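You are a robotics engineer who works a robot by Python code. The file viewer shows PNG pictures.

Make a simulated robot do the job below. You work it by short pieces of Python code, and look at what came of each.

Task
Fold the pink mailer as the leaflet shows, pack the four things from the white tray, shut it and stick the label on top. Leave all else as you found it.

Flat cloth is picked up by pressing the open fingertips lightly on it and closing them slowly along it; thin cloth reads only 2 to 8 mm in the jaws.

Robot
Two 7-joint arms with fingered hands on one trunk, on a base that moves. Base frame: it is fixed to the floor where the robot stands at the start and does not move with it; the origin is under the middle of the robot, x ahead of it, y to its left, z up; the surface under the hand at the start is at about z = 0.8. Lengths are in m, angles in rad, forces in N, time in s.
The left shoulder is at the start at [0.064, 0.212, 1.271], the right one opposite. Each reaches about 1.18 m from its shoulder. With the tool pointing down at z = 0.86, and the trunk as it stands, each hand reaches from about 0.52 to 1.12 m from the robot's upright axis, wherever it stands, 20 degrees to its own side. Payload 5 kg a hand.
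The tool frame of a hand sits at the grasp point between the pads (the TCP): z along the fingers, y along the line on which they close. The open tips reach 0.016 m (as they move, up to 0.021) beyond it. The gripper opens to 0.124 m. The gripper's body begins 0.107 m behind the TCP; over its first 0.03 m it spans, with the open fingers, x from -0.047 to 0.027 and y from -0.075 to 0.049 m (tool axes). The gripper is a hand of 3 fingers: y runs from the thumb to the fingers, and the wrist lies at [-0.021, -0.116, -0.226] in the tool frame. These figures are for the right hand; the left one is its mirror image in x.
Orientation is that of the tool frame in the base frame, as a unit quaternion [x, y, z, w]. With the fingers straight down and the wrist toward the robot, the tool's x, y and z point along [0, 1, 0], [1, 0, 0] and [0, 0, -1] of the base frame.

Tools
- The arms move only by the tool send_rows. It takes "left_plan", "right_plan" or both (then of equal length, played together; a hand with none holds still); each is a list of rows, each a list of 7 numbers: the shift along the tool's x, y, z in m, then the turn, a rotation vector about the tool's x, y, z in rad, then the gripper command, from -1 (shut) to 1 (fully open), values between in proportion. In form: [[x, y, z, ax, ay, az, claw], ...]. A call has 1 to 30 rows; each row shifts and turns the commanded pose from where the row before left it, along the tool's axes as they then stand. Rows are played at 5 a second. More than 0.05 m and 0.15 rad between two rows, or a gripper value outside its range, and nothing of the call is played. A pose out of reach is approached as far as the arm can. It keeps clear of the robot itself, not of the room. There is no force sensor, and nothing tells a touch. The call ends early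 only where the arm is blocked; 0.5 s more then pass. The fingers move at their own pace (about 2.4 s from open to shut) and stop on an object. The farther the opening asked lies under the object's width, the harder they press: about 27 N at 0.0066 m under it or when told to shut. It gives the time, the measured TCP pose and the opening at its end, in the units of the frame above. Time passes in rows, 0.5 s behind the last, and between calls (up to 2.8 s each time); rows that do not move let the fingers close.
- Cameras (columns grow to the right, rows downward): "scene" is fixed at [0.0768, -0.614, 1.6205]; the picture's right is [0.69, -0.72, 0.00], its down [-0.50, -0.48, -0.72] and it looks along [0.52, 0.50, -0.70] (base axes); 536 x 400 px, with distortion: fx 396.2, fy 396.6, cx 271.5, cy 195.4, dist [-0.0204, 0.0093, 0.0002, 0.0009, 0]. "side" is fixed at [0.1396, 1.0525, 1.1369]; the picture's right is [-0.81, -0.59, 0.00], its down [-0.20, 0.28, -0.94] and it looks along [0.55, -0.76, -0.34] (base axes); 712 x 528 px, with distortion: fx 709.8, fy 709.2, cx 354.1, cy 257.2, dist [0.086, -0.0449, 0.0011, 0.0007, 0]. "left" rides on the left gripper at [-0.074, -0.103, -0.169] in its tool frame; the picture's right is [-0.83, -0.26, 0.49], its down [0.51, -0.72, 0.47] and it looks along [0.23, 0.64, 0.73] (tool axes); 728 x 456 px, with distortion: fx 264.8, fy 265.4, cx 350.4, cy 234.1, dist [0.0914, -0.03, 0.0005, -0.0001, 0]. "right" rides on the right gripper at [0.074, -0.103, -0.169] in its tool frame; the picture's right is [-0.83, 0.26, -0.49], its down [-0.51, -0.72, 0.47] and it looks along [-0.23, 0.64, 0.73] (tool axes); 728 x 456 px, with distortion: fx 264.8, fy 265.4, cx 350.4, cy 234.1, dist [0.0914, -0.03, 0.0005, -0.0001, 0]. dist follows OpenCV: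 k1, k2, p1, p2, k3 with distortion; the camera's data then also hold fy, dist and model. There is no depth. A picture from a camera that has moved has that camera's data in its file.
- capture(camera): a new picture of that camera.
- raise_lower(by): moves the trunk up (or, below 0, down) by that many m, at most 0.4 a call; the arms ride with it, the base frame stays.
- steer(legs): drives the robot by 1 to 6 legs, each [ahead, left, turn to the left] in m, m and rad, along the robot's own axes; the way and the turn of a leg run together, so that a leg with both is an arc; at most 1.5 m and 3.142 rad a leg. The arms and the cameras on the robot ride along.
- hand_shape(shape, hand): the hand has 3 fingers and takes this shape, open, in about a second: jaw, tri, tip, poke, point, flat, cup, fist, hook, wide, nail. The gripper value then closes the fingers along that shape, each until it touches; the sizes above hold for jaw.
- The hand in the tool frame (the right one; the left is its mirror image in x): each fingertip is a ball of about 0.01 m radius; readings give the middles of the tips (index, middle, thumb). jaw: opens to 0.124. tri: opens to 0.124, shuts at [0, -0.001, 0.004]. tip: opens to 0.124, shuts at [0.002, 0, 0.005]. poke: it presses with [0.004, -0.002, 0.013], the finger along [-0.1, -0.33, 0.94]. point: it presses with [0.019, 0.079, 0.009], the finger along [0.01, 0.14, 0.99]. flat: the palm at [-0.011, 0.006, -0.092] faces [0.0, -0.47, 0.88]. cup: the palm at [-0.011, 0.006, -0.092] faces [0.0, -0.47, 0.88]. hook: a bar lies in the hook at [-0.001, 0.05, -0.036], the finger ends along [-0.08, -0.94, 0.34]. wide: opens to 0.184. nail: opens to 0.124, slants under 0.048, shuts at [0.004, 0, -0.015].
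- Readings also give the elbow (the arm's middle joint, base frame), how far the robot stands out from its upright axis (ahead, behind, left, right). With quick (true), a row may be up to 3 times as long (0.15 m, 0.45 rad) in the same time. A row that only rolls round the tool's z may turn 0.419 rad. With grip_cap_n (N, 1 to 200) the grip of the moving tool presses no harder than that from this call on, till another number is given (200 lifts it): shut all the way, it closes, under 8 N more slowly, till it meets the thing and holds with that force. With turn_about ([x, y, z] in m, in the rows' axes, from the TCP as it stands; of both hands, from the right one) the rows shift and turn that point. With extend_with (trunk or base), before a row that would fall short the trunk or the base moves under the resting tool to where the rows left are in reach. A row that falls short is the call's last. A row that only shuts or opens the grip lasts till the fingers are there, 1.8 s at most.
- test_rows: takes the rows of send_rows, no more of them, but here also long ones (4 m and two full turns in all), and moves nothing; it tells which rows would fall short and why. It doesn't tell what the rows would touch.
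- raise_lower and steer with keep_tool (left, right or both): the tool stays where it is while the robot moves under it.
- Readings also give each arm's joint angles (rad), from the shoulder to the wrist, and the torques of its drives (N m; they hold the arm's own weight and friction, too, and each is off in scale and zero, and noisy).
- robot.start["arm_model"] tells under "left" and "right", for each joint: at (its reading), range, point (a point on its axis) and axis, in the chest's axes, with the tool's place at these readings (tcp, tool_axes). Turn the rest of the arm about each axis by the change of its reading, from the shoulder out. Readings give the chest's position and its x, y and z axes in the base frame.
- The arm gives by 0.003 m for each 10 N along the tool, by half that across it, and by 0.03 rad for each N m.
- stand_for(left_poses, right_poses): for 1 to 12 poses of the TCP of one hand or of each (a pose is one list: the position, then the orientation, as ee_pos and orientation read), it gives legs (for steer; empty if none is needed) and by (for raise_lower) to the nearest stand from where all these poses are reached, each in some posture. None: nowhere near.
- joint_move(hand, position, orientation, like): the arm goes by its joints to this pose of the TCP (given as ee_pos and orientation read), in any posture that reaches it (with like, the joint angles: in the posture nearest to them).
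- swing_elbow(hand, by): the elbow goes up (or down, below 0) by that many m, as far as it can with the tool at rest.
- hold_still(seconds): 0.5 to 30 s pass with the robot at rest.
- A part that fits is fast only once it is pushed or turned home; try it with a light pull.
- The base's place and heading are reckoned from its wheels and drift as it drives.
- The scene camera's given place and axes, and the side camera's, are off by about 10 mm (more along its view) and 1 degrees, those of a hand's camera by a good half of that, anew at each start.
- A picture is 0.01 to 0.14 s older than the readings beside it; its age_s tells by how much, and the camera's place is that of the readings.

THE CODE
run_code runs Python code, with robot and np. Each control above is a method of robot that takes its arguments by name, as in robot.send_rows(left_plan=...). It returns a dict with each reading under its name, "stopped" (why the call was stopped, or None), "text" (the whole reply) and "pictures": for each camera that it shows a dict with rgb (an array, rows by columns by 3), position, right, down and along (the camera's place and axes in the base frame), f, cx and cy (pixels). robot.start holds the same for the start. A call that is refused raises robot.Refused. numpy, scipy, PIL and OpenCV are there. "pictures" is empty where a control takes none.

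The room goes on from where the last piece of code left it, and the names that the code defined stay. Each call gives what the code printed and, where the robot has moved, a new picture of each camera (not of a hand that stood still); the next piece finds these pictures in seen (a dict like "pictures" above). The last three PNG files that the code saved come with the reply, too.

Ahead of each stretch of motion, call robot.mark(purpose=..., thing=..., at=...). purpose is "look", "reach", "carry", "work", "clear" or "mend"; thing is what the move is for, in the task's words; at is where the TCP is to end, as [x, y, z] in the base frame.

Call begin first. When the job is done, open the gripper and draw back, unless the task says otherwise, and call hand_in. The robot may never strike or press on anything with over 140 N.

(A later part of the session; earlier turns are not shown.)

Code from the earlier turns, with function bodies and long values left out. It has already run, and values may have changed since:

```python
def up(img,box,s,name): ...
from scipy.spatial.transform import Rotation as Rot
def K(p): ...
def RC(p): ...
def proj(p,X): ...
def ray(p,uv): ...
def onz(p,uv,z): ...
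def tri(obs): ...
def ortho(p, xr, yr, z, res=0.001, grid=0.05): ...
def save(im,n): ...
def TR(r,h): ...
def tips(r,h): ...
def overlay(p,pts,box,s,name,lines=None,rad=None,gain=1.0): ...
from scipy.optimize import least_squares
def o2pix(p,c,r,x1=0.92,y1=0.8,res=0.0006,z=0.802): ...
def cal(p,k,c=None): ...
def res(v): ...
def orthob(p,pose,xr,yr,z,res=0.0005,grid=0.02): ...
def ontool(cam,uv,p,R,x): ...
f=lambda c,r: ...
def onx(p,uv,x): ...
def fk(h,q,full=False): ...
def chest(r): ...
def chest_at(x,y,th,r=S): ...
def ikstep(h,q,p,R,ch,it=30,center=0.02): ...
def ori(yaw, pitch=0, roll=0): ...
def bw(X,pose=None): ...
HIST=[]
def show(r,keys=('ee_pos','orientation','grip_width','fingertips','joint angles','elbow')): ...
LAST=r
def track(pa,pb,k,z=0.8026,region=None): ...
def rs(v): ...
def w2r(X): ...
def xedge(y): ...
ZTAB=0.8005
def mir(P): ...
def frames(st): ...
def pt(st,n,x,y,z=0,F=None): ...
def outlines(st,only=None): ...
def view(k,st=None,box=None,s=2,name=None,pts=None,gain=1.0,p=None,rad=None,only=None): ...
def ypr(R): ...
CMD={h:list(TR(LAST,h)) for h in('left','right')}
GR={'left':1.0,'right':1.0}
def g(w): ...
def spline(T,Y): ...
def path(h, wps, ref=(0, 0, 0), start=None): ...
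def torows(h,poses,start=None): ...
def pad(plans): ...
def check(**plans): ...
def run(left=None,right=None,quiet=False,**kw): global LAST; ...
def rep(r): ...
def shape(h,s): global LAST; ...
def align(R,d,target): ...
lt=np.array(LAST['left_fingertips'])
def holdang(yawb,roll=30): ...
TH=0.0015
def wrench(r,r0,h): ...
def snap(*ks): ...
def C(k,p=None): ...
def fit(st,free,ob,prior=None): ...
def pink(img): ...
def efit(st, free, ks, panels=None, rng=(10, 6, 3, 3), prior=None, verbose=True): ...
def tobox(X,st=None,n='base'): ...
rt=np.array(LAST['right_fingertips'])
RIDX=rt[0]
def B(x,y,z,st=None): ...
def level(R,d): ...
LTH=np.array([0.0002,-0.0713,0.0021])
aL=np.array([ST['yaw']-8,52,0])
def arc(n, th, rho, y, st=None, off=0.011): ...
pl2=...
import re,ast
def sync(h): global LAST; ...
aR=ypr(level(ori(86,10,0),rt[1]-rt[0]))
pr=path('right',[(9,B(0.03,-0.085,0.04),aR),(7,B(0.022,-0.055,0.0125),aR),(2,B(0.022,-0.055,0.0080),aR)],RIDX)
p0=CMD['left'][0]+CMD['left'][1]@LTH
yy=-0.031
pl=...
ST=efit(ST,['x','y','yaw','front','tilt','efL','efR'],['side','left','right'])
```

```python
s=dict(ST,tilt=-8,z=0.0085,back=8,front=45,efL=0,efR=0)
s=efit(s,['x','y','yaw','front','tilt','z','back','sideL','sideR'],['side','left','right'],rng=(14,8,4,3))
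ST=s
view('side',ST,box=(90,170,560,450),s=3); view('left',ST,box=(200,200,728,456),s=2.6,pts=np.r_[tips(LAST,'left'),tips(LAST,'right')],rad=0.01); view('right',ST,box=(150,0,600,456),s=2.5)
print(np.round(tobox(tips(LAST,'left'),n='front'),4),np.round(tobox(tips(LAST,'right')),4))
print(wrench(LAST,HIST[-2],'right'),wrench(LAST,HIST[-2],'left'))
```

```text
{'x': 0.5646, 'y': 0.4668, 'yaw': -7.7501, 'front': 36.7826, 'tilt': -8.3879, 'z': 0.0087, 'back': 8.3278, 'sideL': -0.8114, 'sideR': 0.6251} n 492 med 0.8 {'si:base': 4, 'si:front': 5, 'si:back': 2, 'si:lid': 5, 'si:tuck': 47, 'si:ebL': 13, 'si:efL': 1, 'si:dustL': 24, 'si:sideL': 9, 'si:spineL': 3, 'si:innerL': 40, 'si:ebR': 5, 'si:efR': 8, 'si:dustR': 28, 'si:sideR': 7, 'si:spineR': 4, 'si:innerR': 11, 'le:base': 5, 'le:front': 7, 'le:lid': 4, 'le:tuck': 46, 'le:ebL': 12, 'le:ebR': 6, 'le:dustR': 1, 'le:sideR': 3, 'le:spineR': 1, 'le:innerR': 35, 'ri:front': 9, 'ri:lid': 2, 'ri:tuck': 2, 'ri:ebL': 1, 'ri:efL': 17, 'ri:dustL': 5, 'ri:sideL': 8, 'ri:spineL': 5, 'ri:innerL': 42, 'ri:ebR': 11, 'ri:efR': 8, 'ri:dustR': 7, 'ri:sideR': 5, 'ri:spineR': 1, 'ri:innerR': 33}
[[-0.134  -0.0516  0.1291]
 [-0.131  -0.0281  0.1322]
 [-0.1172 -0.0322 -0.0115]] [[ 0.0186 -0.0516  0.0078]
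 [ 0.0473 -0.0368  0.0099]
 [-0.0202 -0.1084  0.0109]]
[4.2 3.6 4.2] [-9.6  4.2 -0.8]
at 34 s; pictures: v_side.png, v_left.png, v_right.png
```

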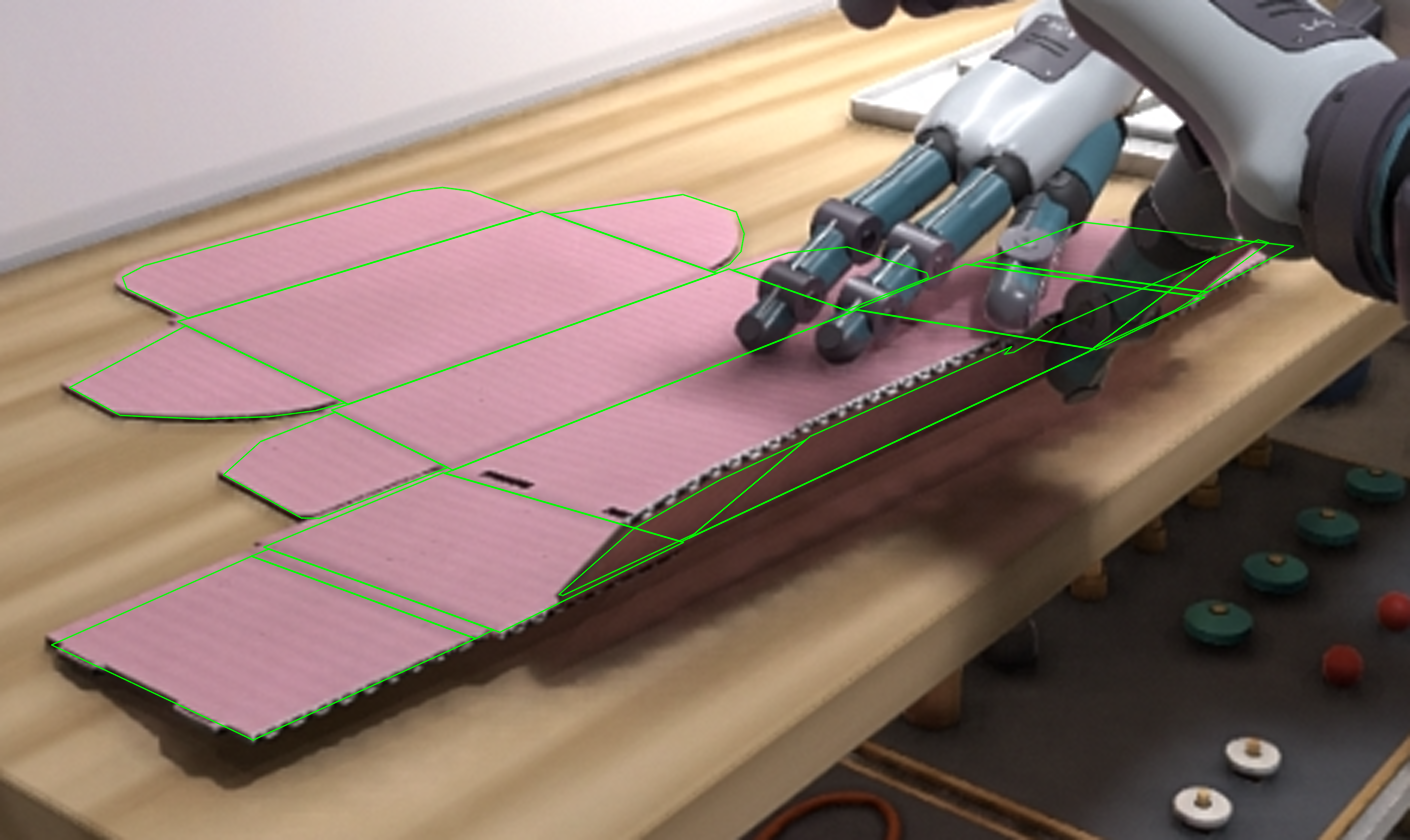

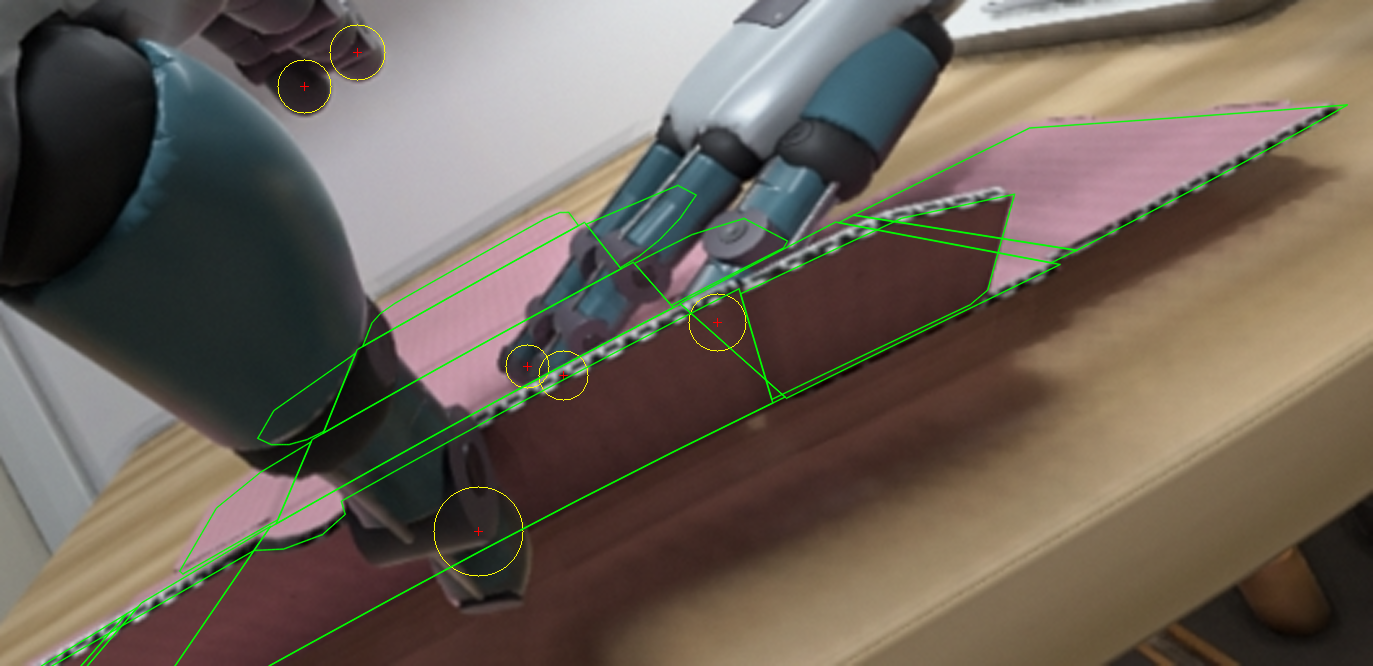

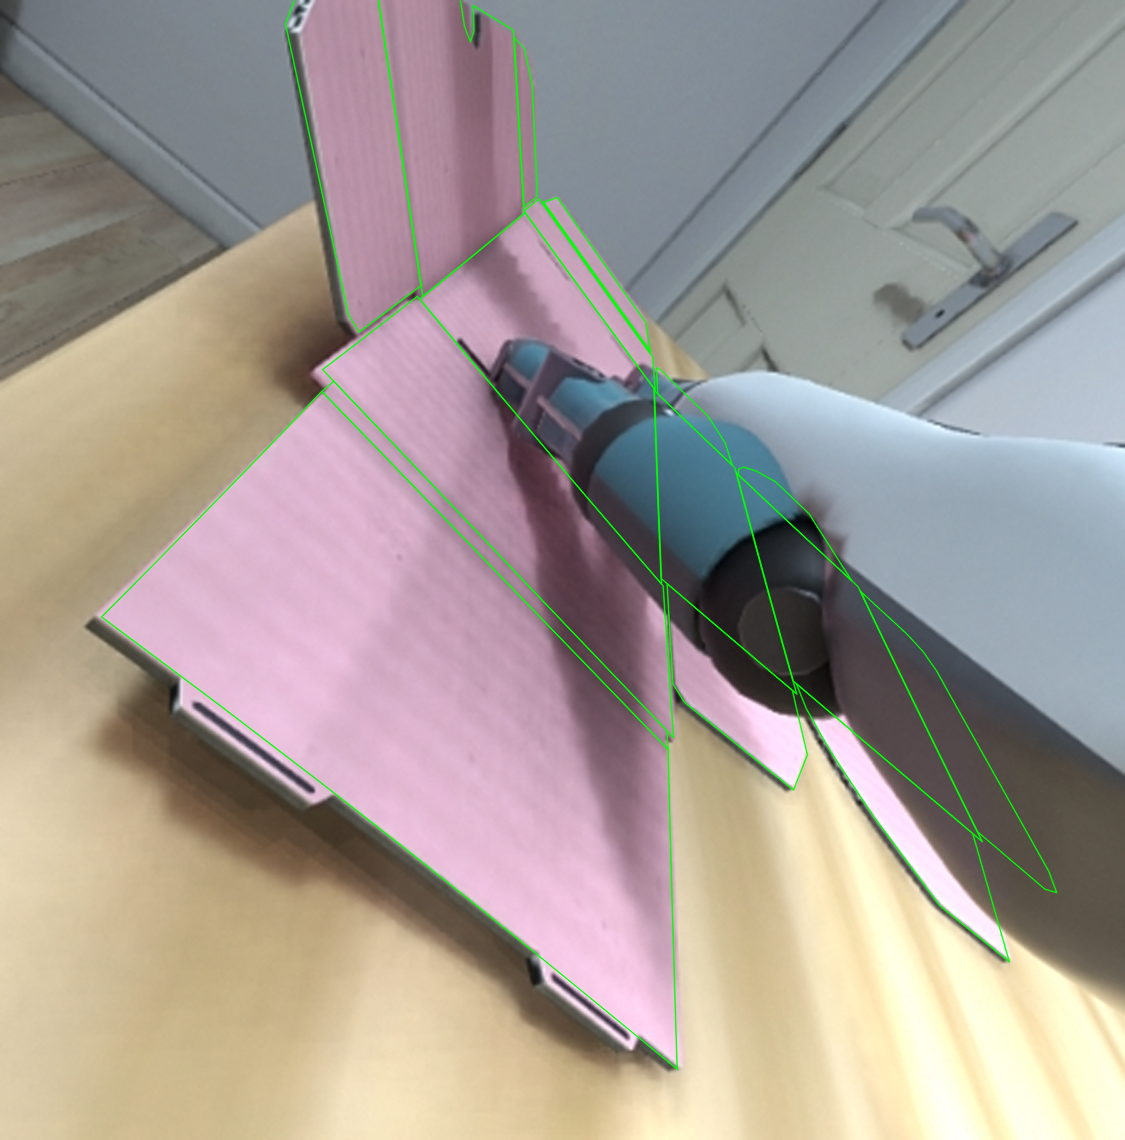

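```python
ST=dict(x=0.5642,y=0.4672,yaw=-7.6,front=126)
pR=CMD['right'][0]+CMD['right'][1]@RIDX
pr=path('right',[(3,pR+[0.001,0,-0.005],ypr(CMD['right'][1])+[0,3,0])],RIDX)
pl=path('left',[(3,arc(-1,66,0.06,yy),None),(2,arc(-1,88,0.06,yy),None),(2,arc(-1,110,0.06,yy),None),(2,arc(-1,127,0.06,yy),None)],LTH)
robot.mark(purpose='work',thing='front wall of the pink mailer',at=[float(x) for x in pl[-1][0]])
r=run(left=pl,right=pr); snap()
ST=efit(ST,['x','y','yaw','front'],['side','left','right'],rng=(14,8,4,3))
view('side',ST,box=(90,170,560,450),s=3);
print(np.round(tobox(tips(LAST,'left'),n='front'),4),np.round(tobox(tips(LAST,'right')),4))
```

```text
t 36.2 chest [-0.1355, 0.3478, 1.2791]
left jaw pos [0.5653 0.4322 0.9145] ypr [-14.9  51.6  -0.1] dev mm [-1.6  2.2  1.2] deg [ 0.03  0.42 -0.08] w 0.1144
   tips [[-0.0075, 0.0713, 0.004], [0.0163, 0.0721, 0.005], [0.0014, -0.0789, -0.0018]] world [[0.6092, 0.4128, 0.9679], [0.6165, 0.4355, 0.9679], [0.517, 0.4464, 0.8537]]
   q [0.447, 0.106, -0.169, 2.039, 0.194, -0.49, -0.063] tau [21.1, 5.63, 3.13, 16.71, 0.41, 2.85, -0.01] elbow [-0.0693, 0.6037, 0.7966]
right flat pos [0.5869 0.3068 0.749 ] ypr [84.8 17.5 -5.9] dev mm [0.9 1.  5.1] deg [ 1.61  0.36 -0.88] w 0.0
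   tips [[0.0173, 0.1191, -0.0297], [-0.0166, 0.131, -0.0234], [0.0505, 0.0694, -0.0582]] world [[0.5727, 0.4132, 0.8109], [0.6077, 0.4233, 0.812], [0.5334, 0.3606, 0.8197]]
   q [0.967, 0.3, -0.424, 1.323, 1.319, -1.286, -1.279] tau [27.2, 3.82, 1.38, 9.43, -0.25, -0.98, -0.76] elbow [0.1484, 0.0059, 0.8957]
{'x': 0.566, 'y': 0.4693, 'yaw': -8.7085, 'front': 109.3721} n 579 med 0.6 {'si:base': 32, 'si:front': 35, 'si:back': 2, 'si:lid': 4, 'si:tuck': 47, 'si:ebL': 12, 'si:dustL': 25, 'si:sideL': 17, 'si:spineL': 3, 'si:innerL': 40, 'si:ebR': 10, 'si:efR': 7, 'si:dustR': 27, 'si:sideR': 12, 'si:spineR': 1, 'si:innerR': 14, 'le:front': 2, 'le:back': 1, 'le:lid': 2, 'le:tuck': 38, 'le:ebL': 11, 'le:dustL': 1, 'le:ebR': 1, 'le:efR': 4, 'le:dustR': 13, 'le:innerR': 10, 'ri:base': 36, 'ri:front': 44, 'ri:lid': 1, 'ri:efL': 13, 'ri:dustL': 3, 'ri:sideL': 13, 'ri:spineL': 3, 'ri:innerL': 25, 'ri:ebR': 10, 'ri:efR': 13, 'ri:sideR': 13, 'ri:spineR': 1, 'ri:innerR': 33}
[[-0.2561 -0.0493  0.0511]
 [-0.2574 -0.0257  0.0547]
 [-0.1165 -0.03   -0.0019]] [[ 0.0151 -0.0544  0.0097]
 [ 0.0482 -0.0391  0.0108]
 [-0.0157 -0.1123  0.0185]]
at 37 s; pictures: scene, right, left, side, v_side.png
```

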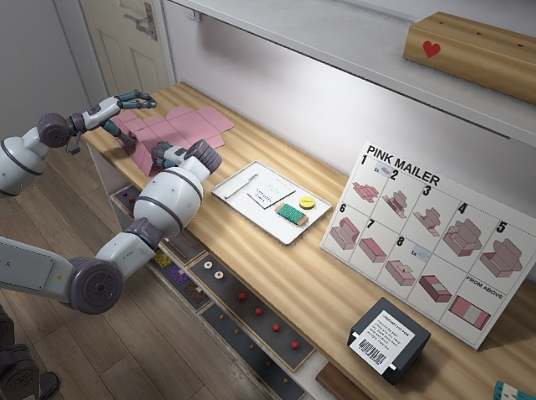

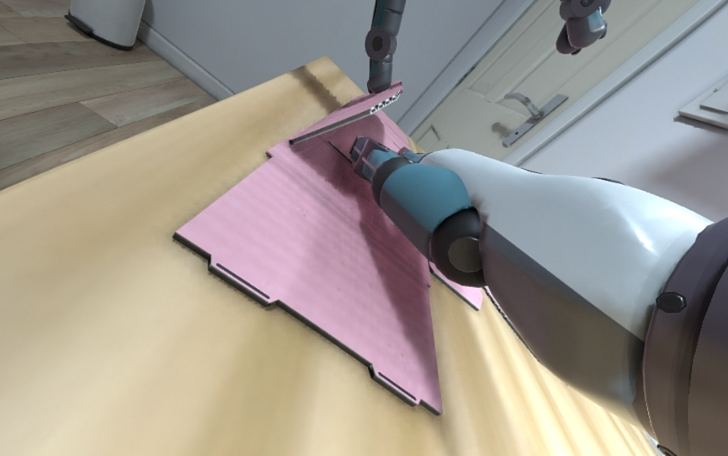

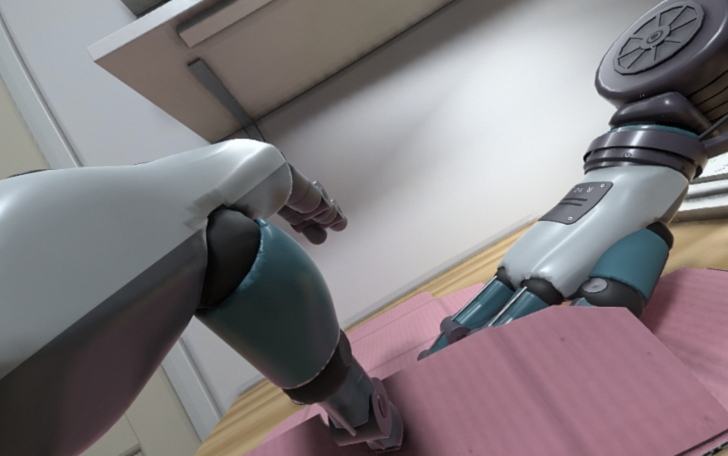

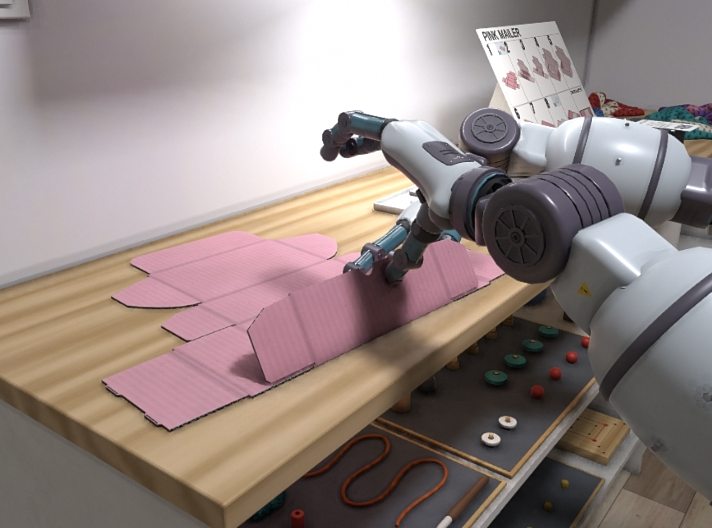

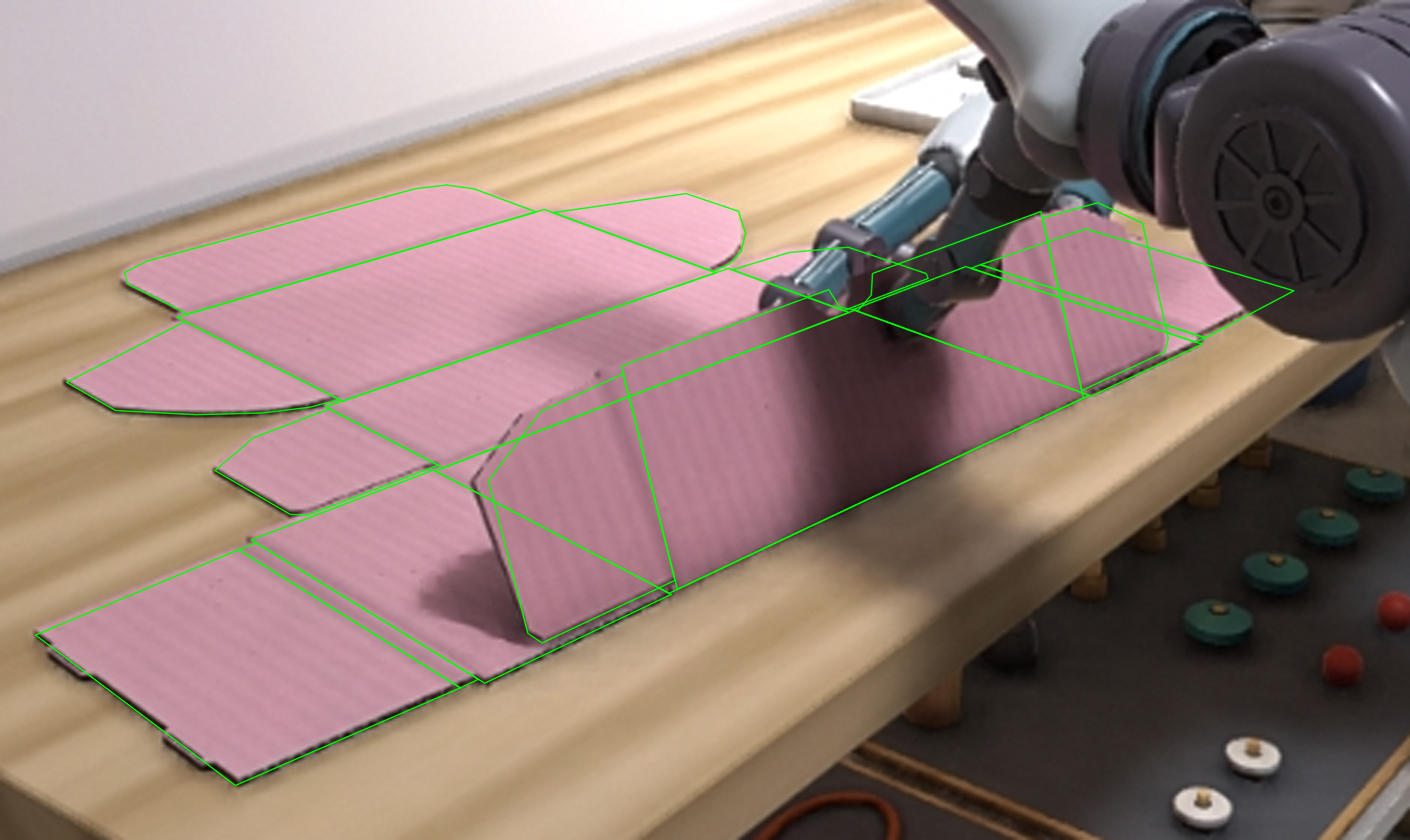

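```python
s=fit(ST,['x','y','yaw','front'],[('side','efL',-.1165,.162,(90+473/3,170+482/3)),('side','innerL',-.0557,.2587,(90+238/3,170+781/3)),('side','innerL',.0557,.2587,(90+39/3,170+634/3)),('side','dustL',.2245,.161,(90+67/3,170+381/3)),('right','innerR',-.0557,-.2587,(176,233)),('right','innerR',.0557,-.2587,(441,411))])
ST=dict(s)
pl=path('left',[(3,arc(-1,92,0.058,-0.02),(-13,44,0)),(3,B(-0.094,-0.005,0.048),(-10,32,0))],LTH)
robot.mark(purpose='reach',thing='front wall of the pink mailer',at=[float(x) for x in pl[-1][0]])
r=run(left=pl); snap()
ST['front']=88
ST=efit(ST,['x','y','yaw','front'],['side','left','right'],rng=(14,8,4,3))
view('side',ST,box=(90,170,560,450),s=3); view('right',ST,box=(150,0,600,456),s=2.5)
print(np.round(tobox(tips(LAST,'left'),n='front'),4),np.round(tobox(tips(LAST,'right')),4))
```

```text
{'x': 0.5654, 'y': 0.4698, 'yaw': -8.4897, 'front': 117.7345} res [0.1, 0.4, -0.6, 1.4, -1.5, 0.3, -1.2, 0.2, -0.4, 0.3, -0.1, 0.5]
t 39.0 chest [-0.1352, 0.3477, 1.2787]
left jaw pos [0.5319 0.4705 0.887 ] ypr [-10.   32.1  -0.1] dev mm [ 1.8  2.3 -1.1] deg [-0.1  -0.05  0.01] w 0.1172
   tips [[-0.0075, 0.0713, 0.004], [0.0163, 0.0721, 0.005], [-0.0004, -0.073, 0.0021]] world [[0.5922, 0.4523, 0.9215], [0.5975, 0.4755, 0.921], [0.472, 0.4806, 0.8465]]
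   q [0.497, 0.234, -0.223, 2.142, 0.059, -0.956, 0.209] tau [21.34, 8.85, 4.86, 15.22, 0.08, 2.15, 0.18] elbow [-0.0451, 0.6593, 0.8075]
right flat pos [0.5867 0.3068 0.749 ] ypr [85.  17.6 -6. ] dev mm [0.7 1.  5.1] deg [ 1.71  0.33 -0.64] w 0.0
   tips [[0.0161, 0.1188, -0.0299], [-0.0154, 0.1312, -0.0239], [0.0505, 0.0694, -0.0582]] world [[0.5731, 0.4126, 0.8113], [0.6057, 0.4235, 0.8126], [0.533, 0.3603, 0.8198]]
   q [0.967, 0.3, -0.424, 1.325, 1.321, -1.288, -1.283] tau [27.58, 2.12, 1.43, 10.47, -0.26, -0.47, -0.82] elbow [0.1496, 0.0078, 0.8928]
{'x': 0.566, 'y': 0.4694, 'yaw': -8.7072, 'front': 66.2118} n 497 med 0.62 {'si:back': 2, 'si:lid': 4, 'si:tuck': 47, 'si:ebL': 11, 'si:dustL': 25, 'si:sideL': 9, 'si:spineL': 3, 'si:innerL': 40, 'si:ebR': 9, 'si:dustR': 27, 'si:sideR': 8, 'si:spineR': 2, 'si:innerR': 19, 'le:base': 1, 'le:front': 2, 'le:lid': 7, 'le:tuck': 48, 'le:dustL': 6, 'le:spineL': 3, 'le:innerL': 22, 'le:dustR': 28, 'le:sideR': 5, 'le:innerR': 12, 'ri:front': 28, 'ri:lid': 1, 'ri:efL': 17, 'ri:dustL': 3, 'ri:sideL': 2, 'ri:spineL': 2, 'ri:innerL': 41, 'ri:ebR': 10, 'ri:efR': 11, 'ri:dustR': 1, 'ri:sideR': 7, 'ri:spineR': 1, 'ri:innerR': 33}
[[-0.1352 -0.0129  0.1308]
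 [-0.1341  0.0109  0.1322]
 [-0.1162 -0.0032 -0.0121]] [[ 0.0156 -0.055   0.0101]
 [ 0.0462 -0.0394  0.0114]
 [-0.0162 -0.1128  0.0185]]
at 39 s; pictures: scene, right, left, side, v_side.png, v_right.png
```

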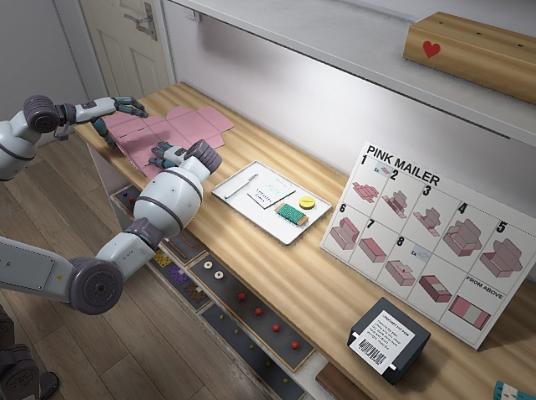

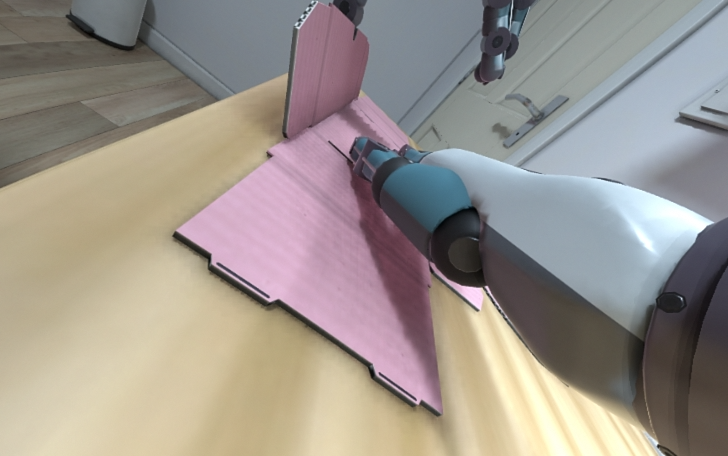

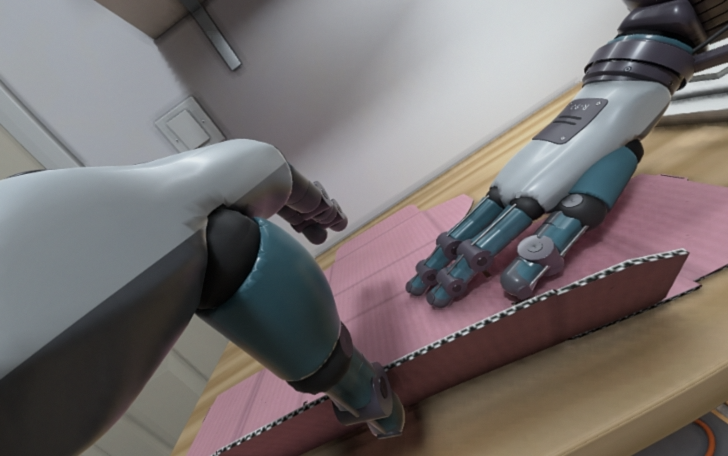

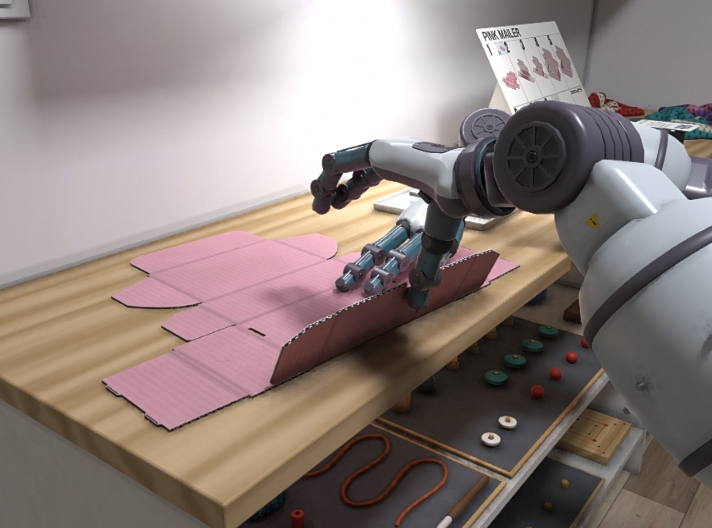

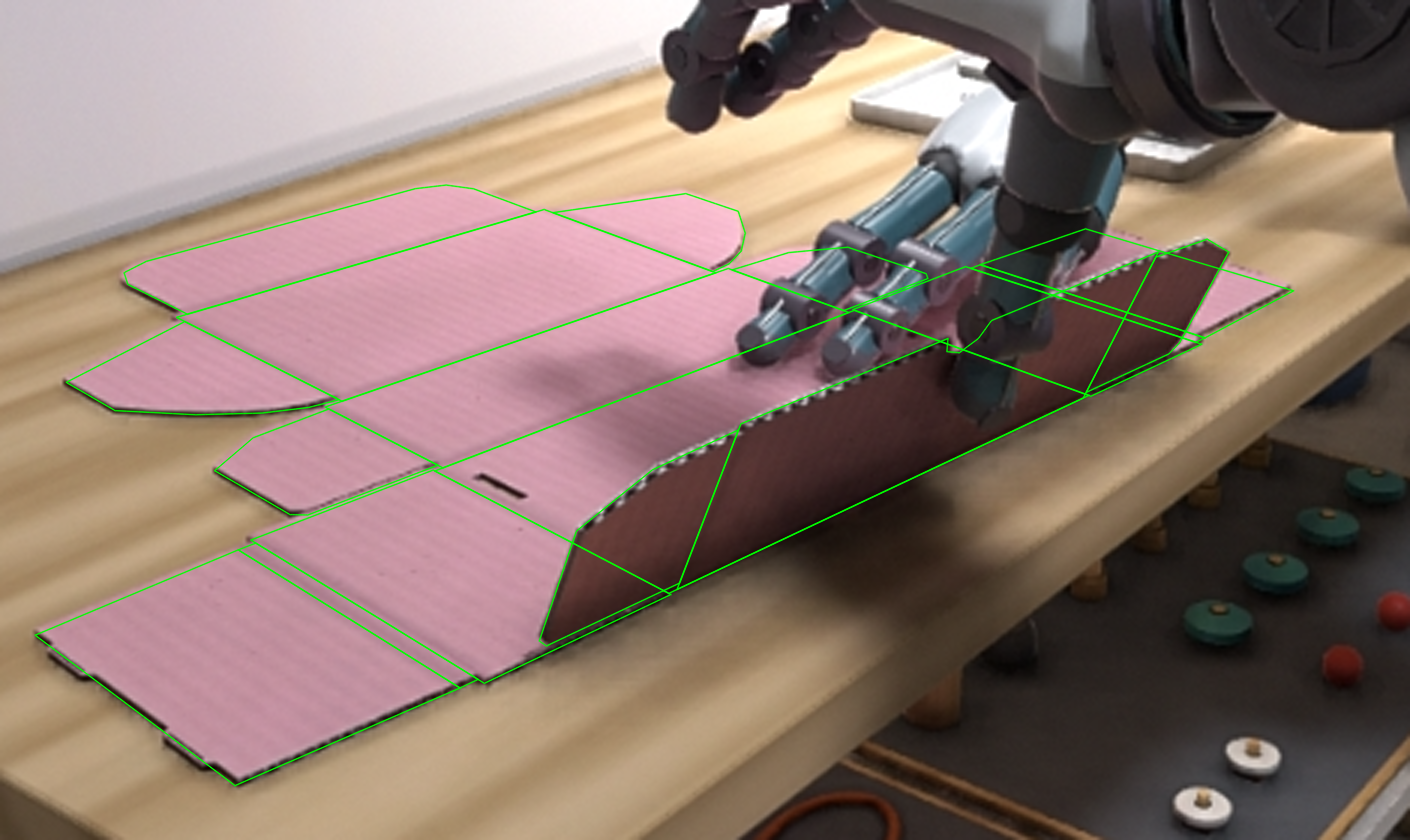

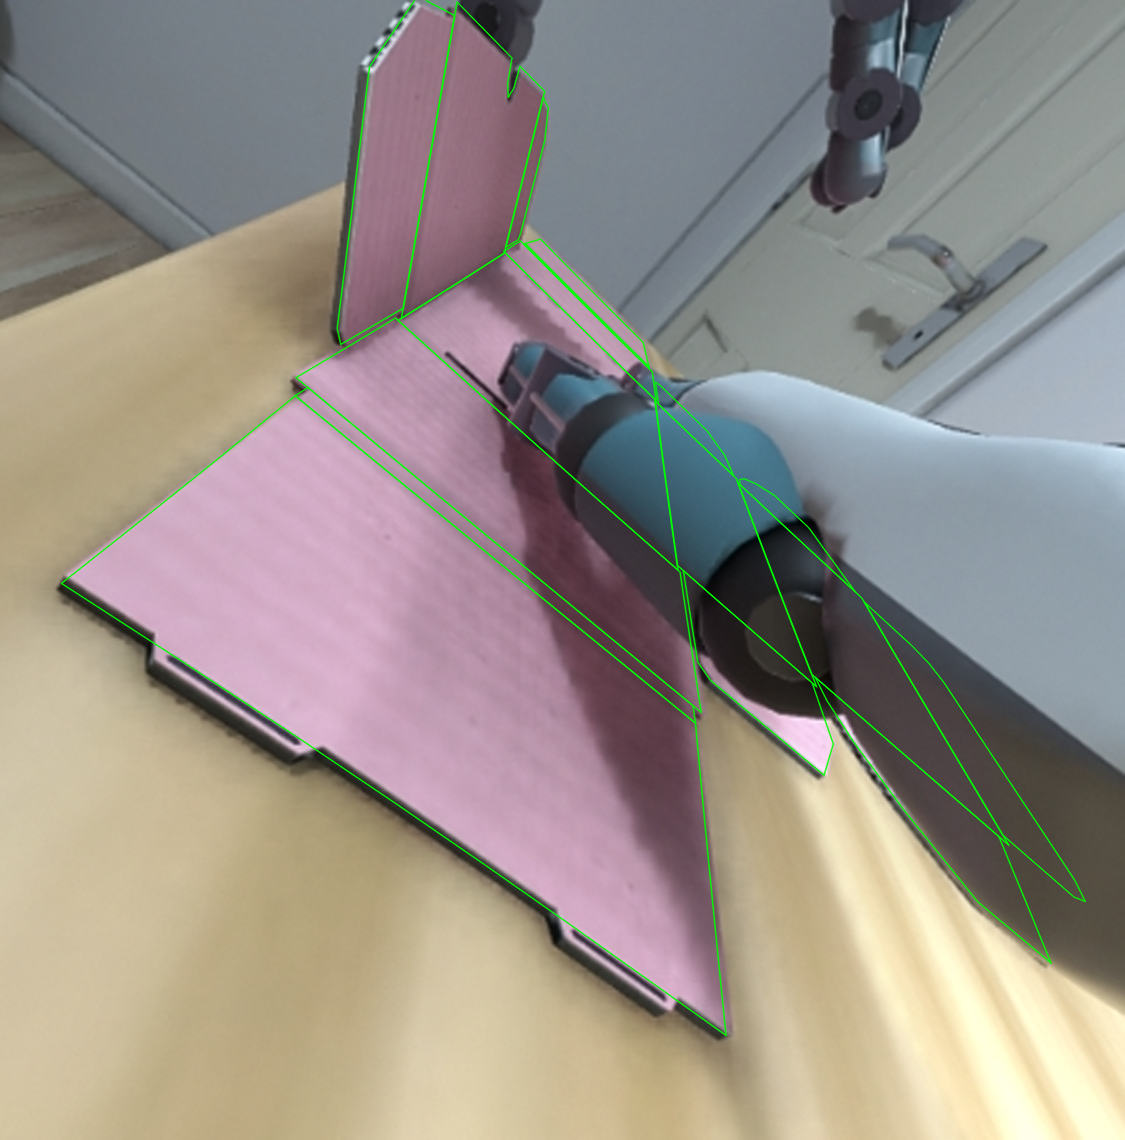

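```python
pl=path('left',[(4,B(-0.122,0.018,0.046),(-10,28,0))],LTH)
robot.mark(purpose='look',thing='front wall of the pink mailer',at=[float(x) for x in pl[-1][0]])
r=run(left=pl); snap()
ST['front']=55
ST=efit(ST,['x','y','yaw','front'],['side','left','right'],rng=(14,8,4,3))
view('right',ST,box=(150,0,600,456),s=2.5)
print(np.round(tobox(tips(LAST,'left'),n='front'),4),np.round(tobox(tips(LAST,'right')),4))
```

```text
t 40.4 chest [-0.1351, 0.3477, 1.2787]
left jaw pos [0.5092 0.4951 0.8827] ypr [-10.1  28.2  -0.1] dev mm [0.  0.4 0.9] deg [-0.1  -0.18 -0.06] w 0.1156
   tips [[-0.0075, 0.0713, 0.004], [0.0163, 0.0721, 0.005], [-0.0005, -0.0723, 0.0018]] world [[0.5716, 0.4764, 0.9129], [0.5769, 0.4997, 0.9123], [0.4472, 0.5055, 0.847]]
   q [0.476, 0.286, -0.192, 2.183, 0.124, -1.033, 0.206] tau [20.06, 11.07, 5.42, 15.24, 0.02, 1.96, 0.07] elbow [-0.055, 0.6862, 0.8118]
right flat pos [0.5867 0.3069 0.7488] ypr [85.  17.4 -6. ] dev mm [0.7 1.1 4.9] deg [ 1.58  0.34 -0.65] w 0.1189
   tips [[0.0161, 0.1188, -0.0299], [-0.0154, 0.1312, -0.0239], [0.0505, 0.0694, -0.0582]] world [[0.5732, 0.4129, 0.8109], [0.6058, 0.4237, 0.8122], [0.533, 0.3605, 0.8195]]
   q [0.967, 0.3, -0.424, 1.325, 1.321, -1.288, -1.283] tau [28.07, 3.28, 0.69, 10.46, -0.3, -0.56, -0.8] elbow [0.1496, 0.0078, 0.8928]
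{'x': 0.5655, 'y': 0.4687, 'yaw': -8.7938, 'front': 57.8617} n 481 med 0.53 {'si:base': 1, 'si:front': 1, 'si:back': 2, 'si:lid': 4, 'si:tuck': 47, 'si:ebL': 13, 'si:dustL': 24, 'si:sideL': 7, 'si:spineL': 2, 'si:innerL': 39, 'si:ebR': 9, 'si:efR': 4, 'si:dustR': 24, 'si:sideR': 7, 'si:spineR': 4, 'si:innerR': 20, 'le:lid': 7, 'le:tuck': 43, 'le:dustL': 11, 'le:innerL': 23, 'le:dustR': 28, 'le:sideR': 4, 'le:spineR': 1, 'le:innerR': 17, 'ri:front': 23, 'ri:lid': 1, 'ri:efL': 18, 'ri:dustL': 3, 'ri:sideL': 2, 'ri:spineL': 2, 'ri:innerL': 40, 'ri:ebR': 1, 'ri:efR': 10, 'ri:dustR': 1, 'ri:sideR': 5, 'ri:spineR': 1, 'ri:innerR': 32}
[[-0.1207  0.0086  0.1156]
 [-0.1193  0.0324  0.1168]
 [-0.1327  0.0184 -0.0274]] [[ 0.0161 -0.054   0.0096]
 [ 0.0467 -0.0383  0.0109]
 [-0.0156 -0.1118  0.0182]]
at 41 s; pictures: scene, left, side, v_right.png
```

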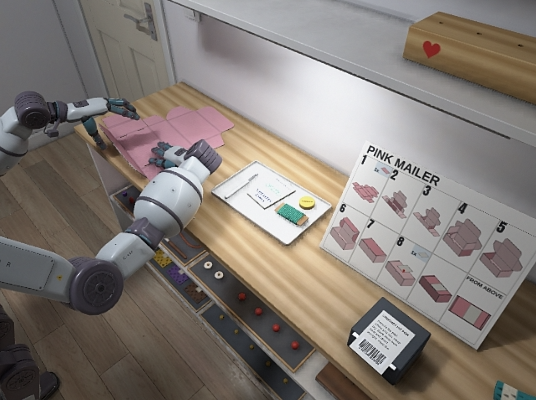

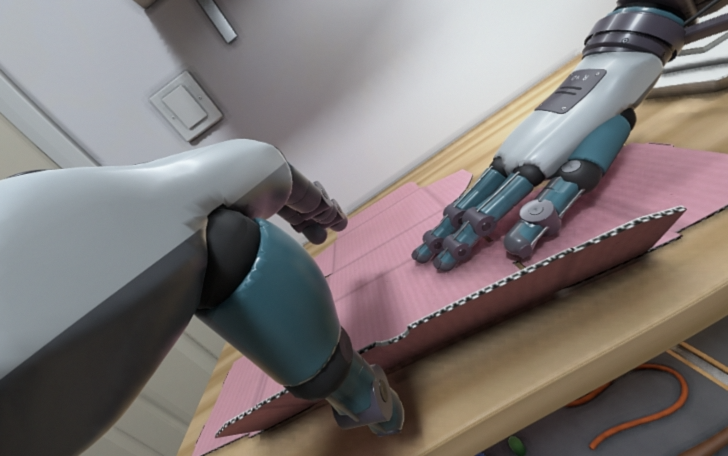

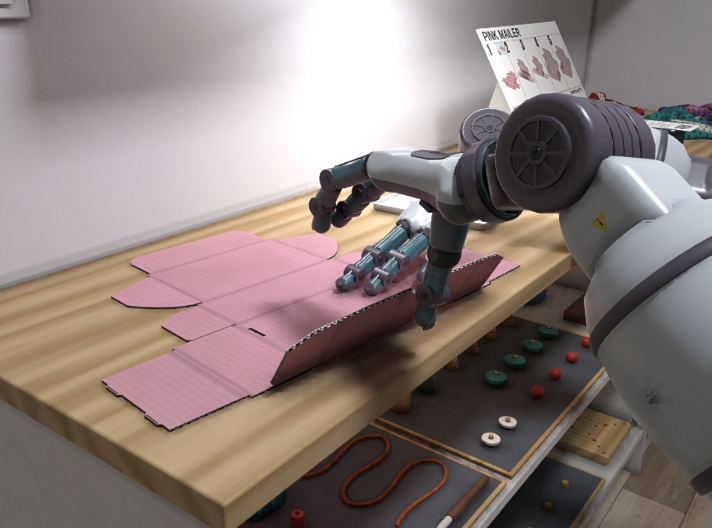

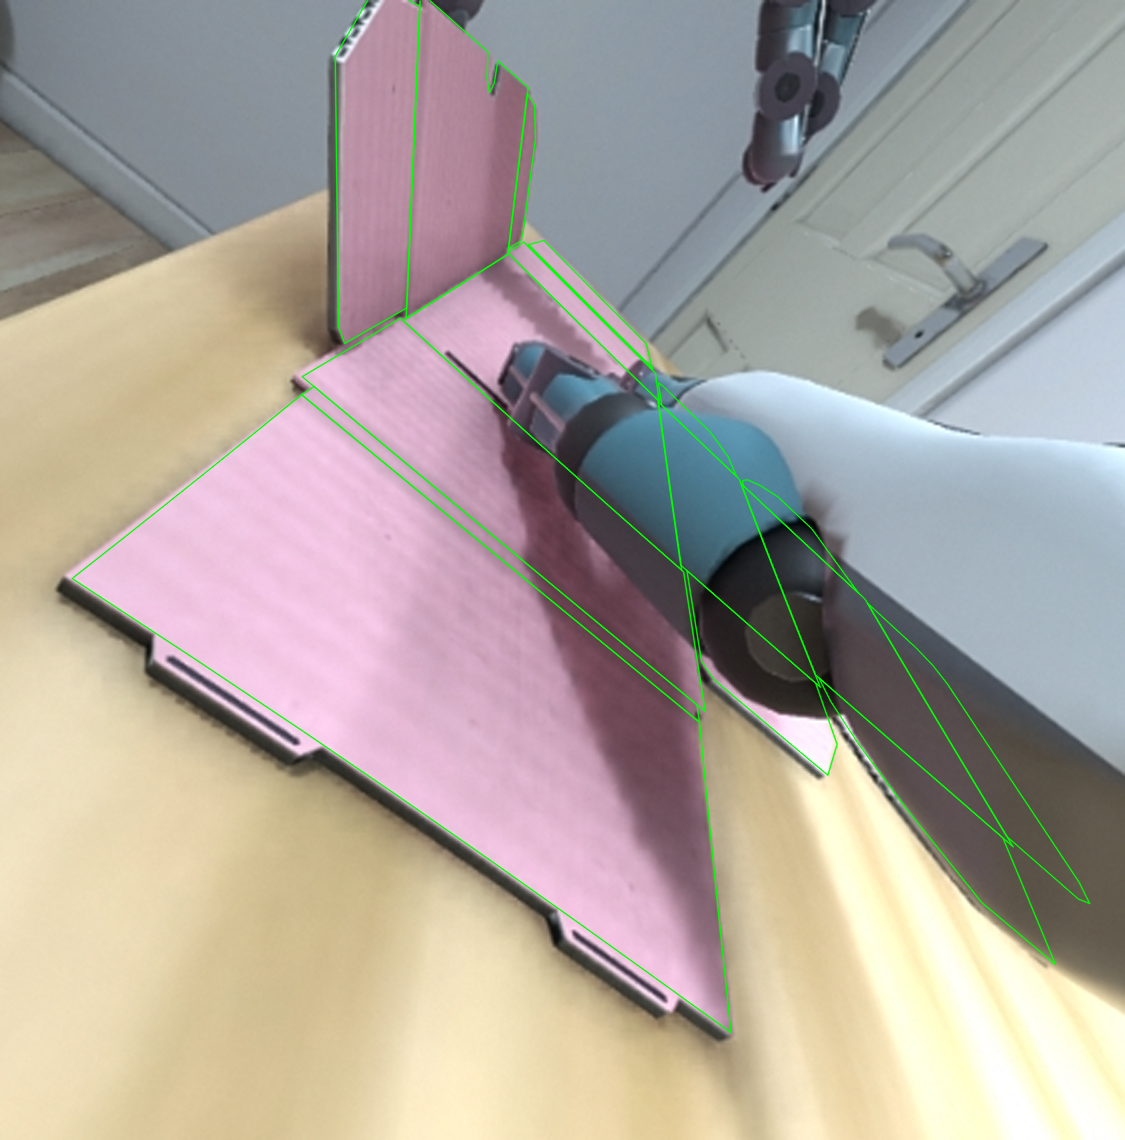

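```python
ST.update(x=0.5657,y=0.4693,yaw=-8.6)
aR=ypr(level(ori(84,12,0),rt[1]-rt[0]))
pR=CMD['right'][0]+CMD['right'][1]@RIDX; print(tobox(pR),ypr(CMD['right'][1]),aR)
aR=ypr(CMD['right'][1])
pr=path('right',[(2,B(0.022,-0.048,0.018),aR),(2,B(0.052,-0.022,0.018),aR),(2,B(0.056,-0.018,0.004),aR)],RIDX)
yy=0.026
pl=path('left',[(4,B(-0.113,yy,0.047),(-10,33,0)),(2,arc(-1,62,0.06,yy),(-10,36,0)),(2,arc(-1,90,0.061,yy),(-10,38,0)),(2,arc(-1,117,0.062,yy),(-10,37,0)),(2,arc(-1,142,0.062,yy),(-10,35,0)),(3,arc(-1,163,0.062,yy),(-10,33,0))],LTH)
robot.mark(purpose='work',thing='front wall of the pink mailer',at=[float(x) for x in pl[-1][0]])
r=run(left=pl,right=pr); snap()
ST['front']=155
ST=efit(ST,['x','y','yaw','front'],['side','left','right'],rng=(14,8,4,3))
view('side',ST,box=(90,170,560,450),s=3); view('right',ST,box=(150,0,600,456),s=2.5)
print(np.round(tobox(tips(LAST,'left'),n='front'),4),np.round(tobox(tips(LAST,'right')),4))
```

```text
[ 0.01405576 -0.05483123  0.00225   ] [85.8387807  15.86956942 -6.42993064] [83.87327136 14.55591303 -5.67615305]
t 44.3 chest [-0.1372, 0.3475, 1.2796]
left jaw pos [0.6188 0.4861 0.8773] ypr [-10.1  31.1   0.3] dev mm [-3.2  0.7  6.8] deg [ 0.61  1.82 -0.11] w 0.1129
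   tips [[-0.0075, 0.0713, 0.004], [0.0163, 0.0721, 0.005], [0.0021, -0.0709, 0.0021]] world [[0.6796, 0.4675, 0.9107], [0.6849, 0.4907, 0.9103], [0.5605, 0.4988, 0.8389]]
   q [0.66, 0.246, -0.225, 1.918, 0.138, -0.902, 0.178] tau [21.13, 8.99, 3.66, 6.9, 0.04, 1.13, -0.07] elbow [0.0275, 0.6682, 0.8273]
right flat pos [0.6336 0.3357 0.7488] ypr [85.  17.  -6.3] dev mm [ 0.6 -0.2  3.9] deg [ 1.12  0.01 -0.72] w 0.0
   tips [[0.0161, 0.1188, -0.0299], [-0.0154, 0.1312, -0.0239], [0.0505, 0.0694, -0.0582]] world [[0.6199, 0.4422, 0.81], [0.6525, 0.453, 0.8113], [0.5796, 0.39, 0.8187]]
   q [1.077, 0.222, -0.45, 1.141, 1.302, -1.267, -1.337] tau [34.62, -1.57, 1.8, 13.13, 0.63, -0.39, -0.64] elbow [0.1957, 0.0464, 0.9136]
{'x': 0.5819, 'y': 0.4674, 'yaw': -11.8343, 'front': 142.1095} n 549 med 0.43 {'si:base': 36, 'si:front': 40, 'si:lid': 5, 'si:tuck': 47, 'si:ebL': 13, 'si:dustL': 25, 'si:sideL': 15, 'si:spineL': 3, 'si:innerL': 40, 'si:ebR': 7, 'si:efR': 5, 'si:dustR': 17, 'si:sideR': 5, 'si:innerR': 5, 'le:back': 2, 'le:lid': 7, 'le:tuck': 48, 'le:ebL': 1, 'le:dustL': 9, 'le:sideL': 4, 'le:spineL': 2, 'le:innerL': 15, 'le:dustR': 9, 'le:sideR': 3, 'le:spineR': 2, 'le:innerR': 4, 'ri:base': 5, 'ri:front': 27, 'ri:lid': 8, 'ri:tuck': 12, 'ri:ebL': 2, 'ri:efL': 11, 'ri:dustL': 7, 'ri:sideL': 16, 'ri:spineL': 3, 'ri:innerL': 24, 'ri:ebR': 14, 'ri:efR': 7, 'ri:dustR': 11, 'ri:sideR': 13, 'ri:innerR': 20}
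[[-0.2527  0.0201  0.0101]
 [-0.2528  0.0439  0.0107]
 [-0.1115  0.0263 -0.0088]] [[ 0.0423 -0.0169  0.0087]
 [ 0.072   0.0003  0.0101]
 [ 0.0136 -0.0763  0.0175]]
at 45 s; pictures: scene, right, left, side, v_side.png, v_right.png
```

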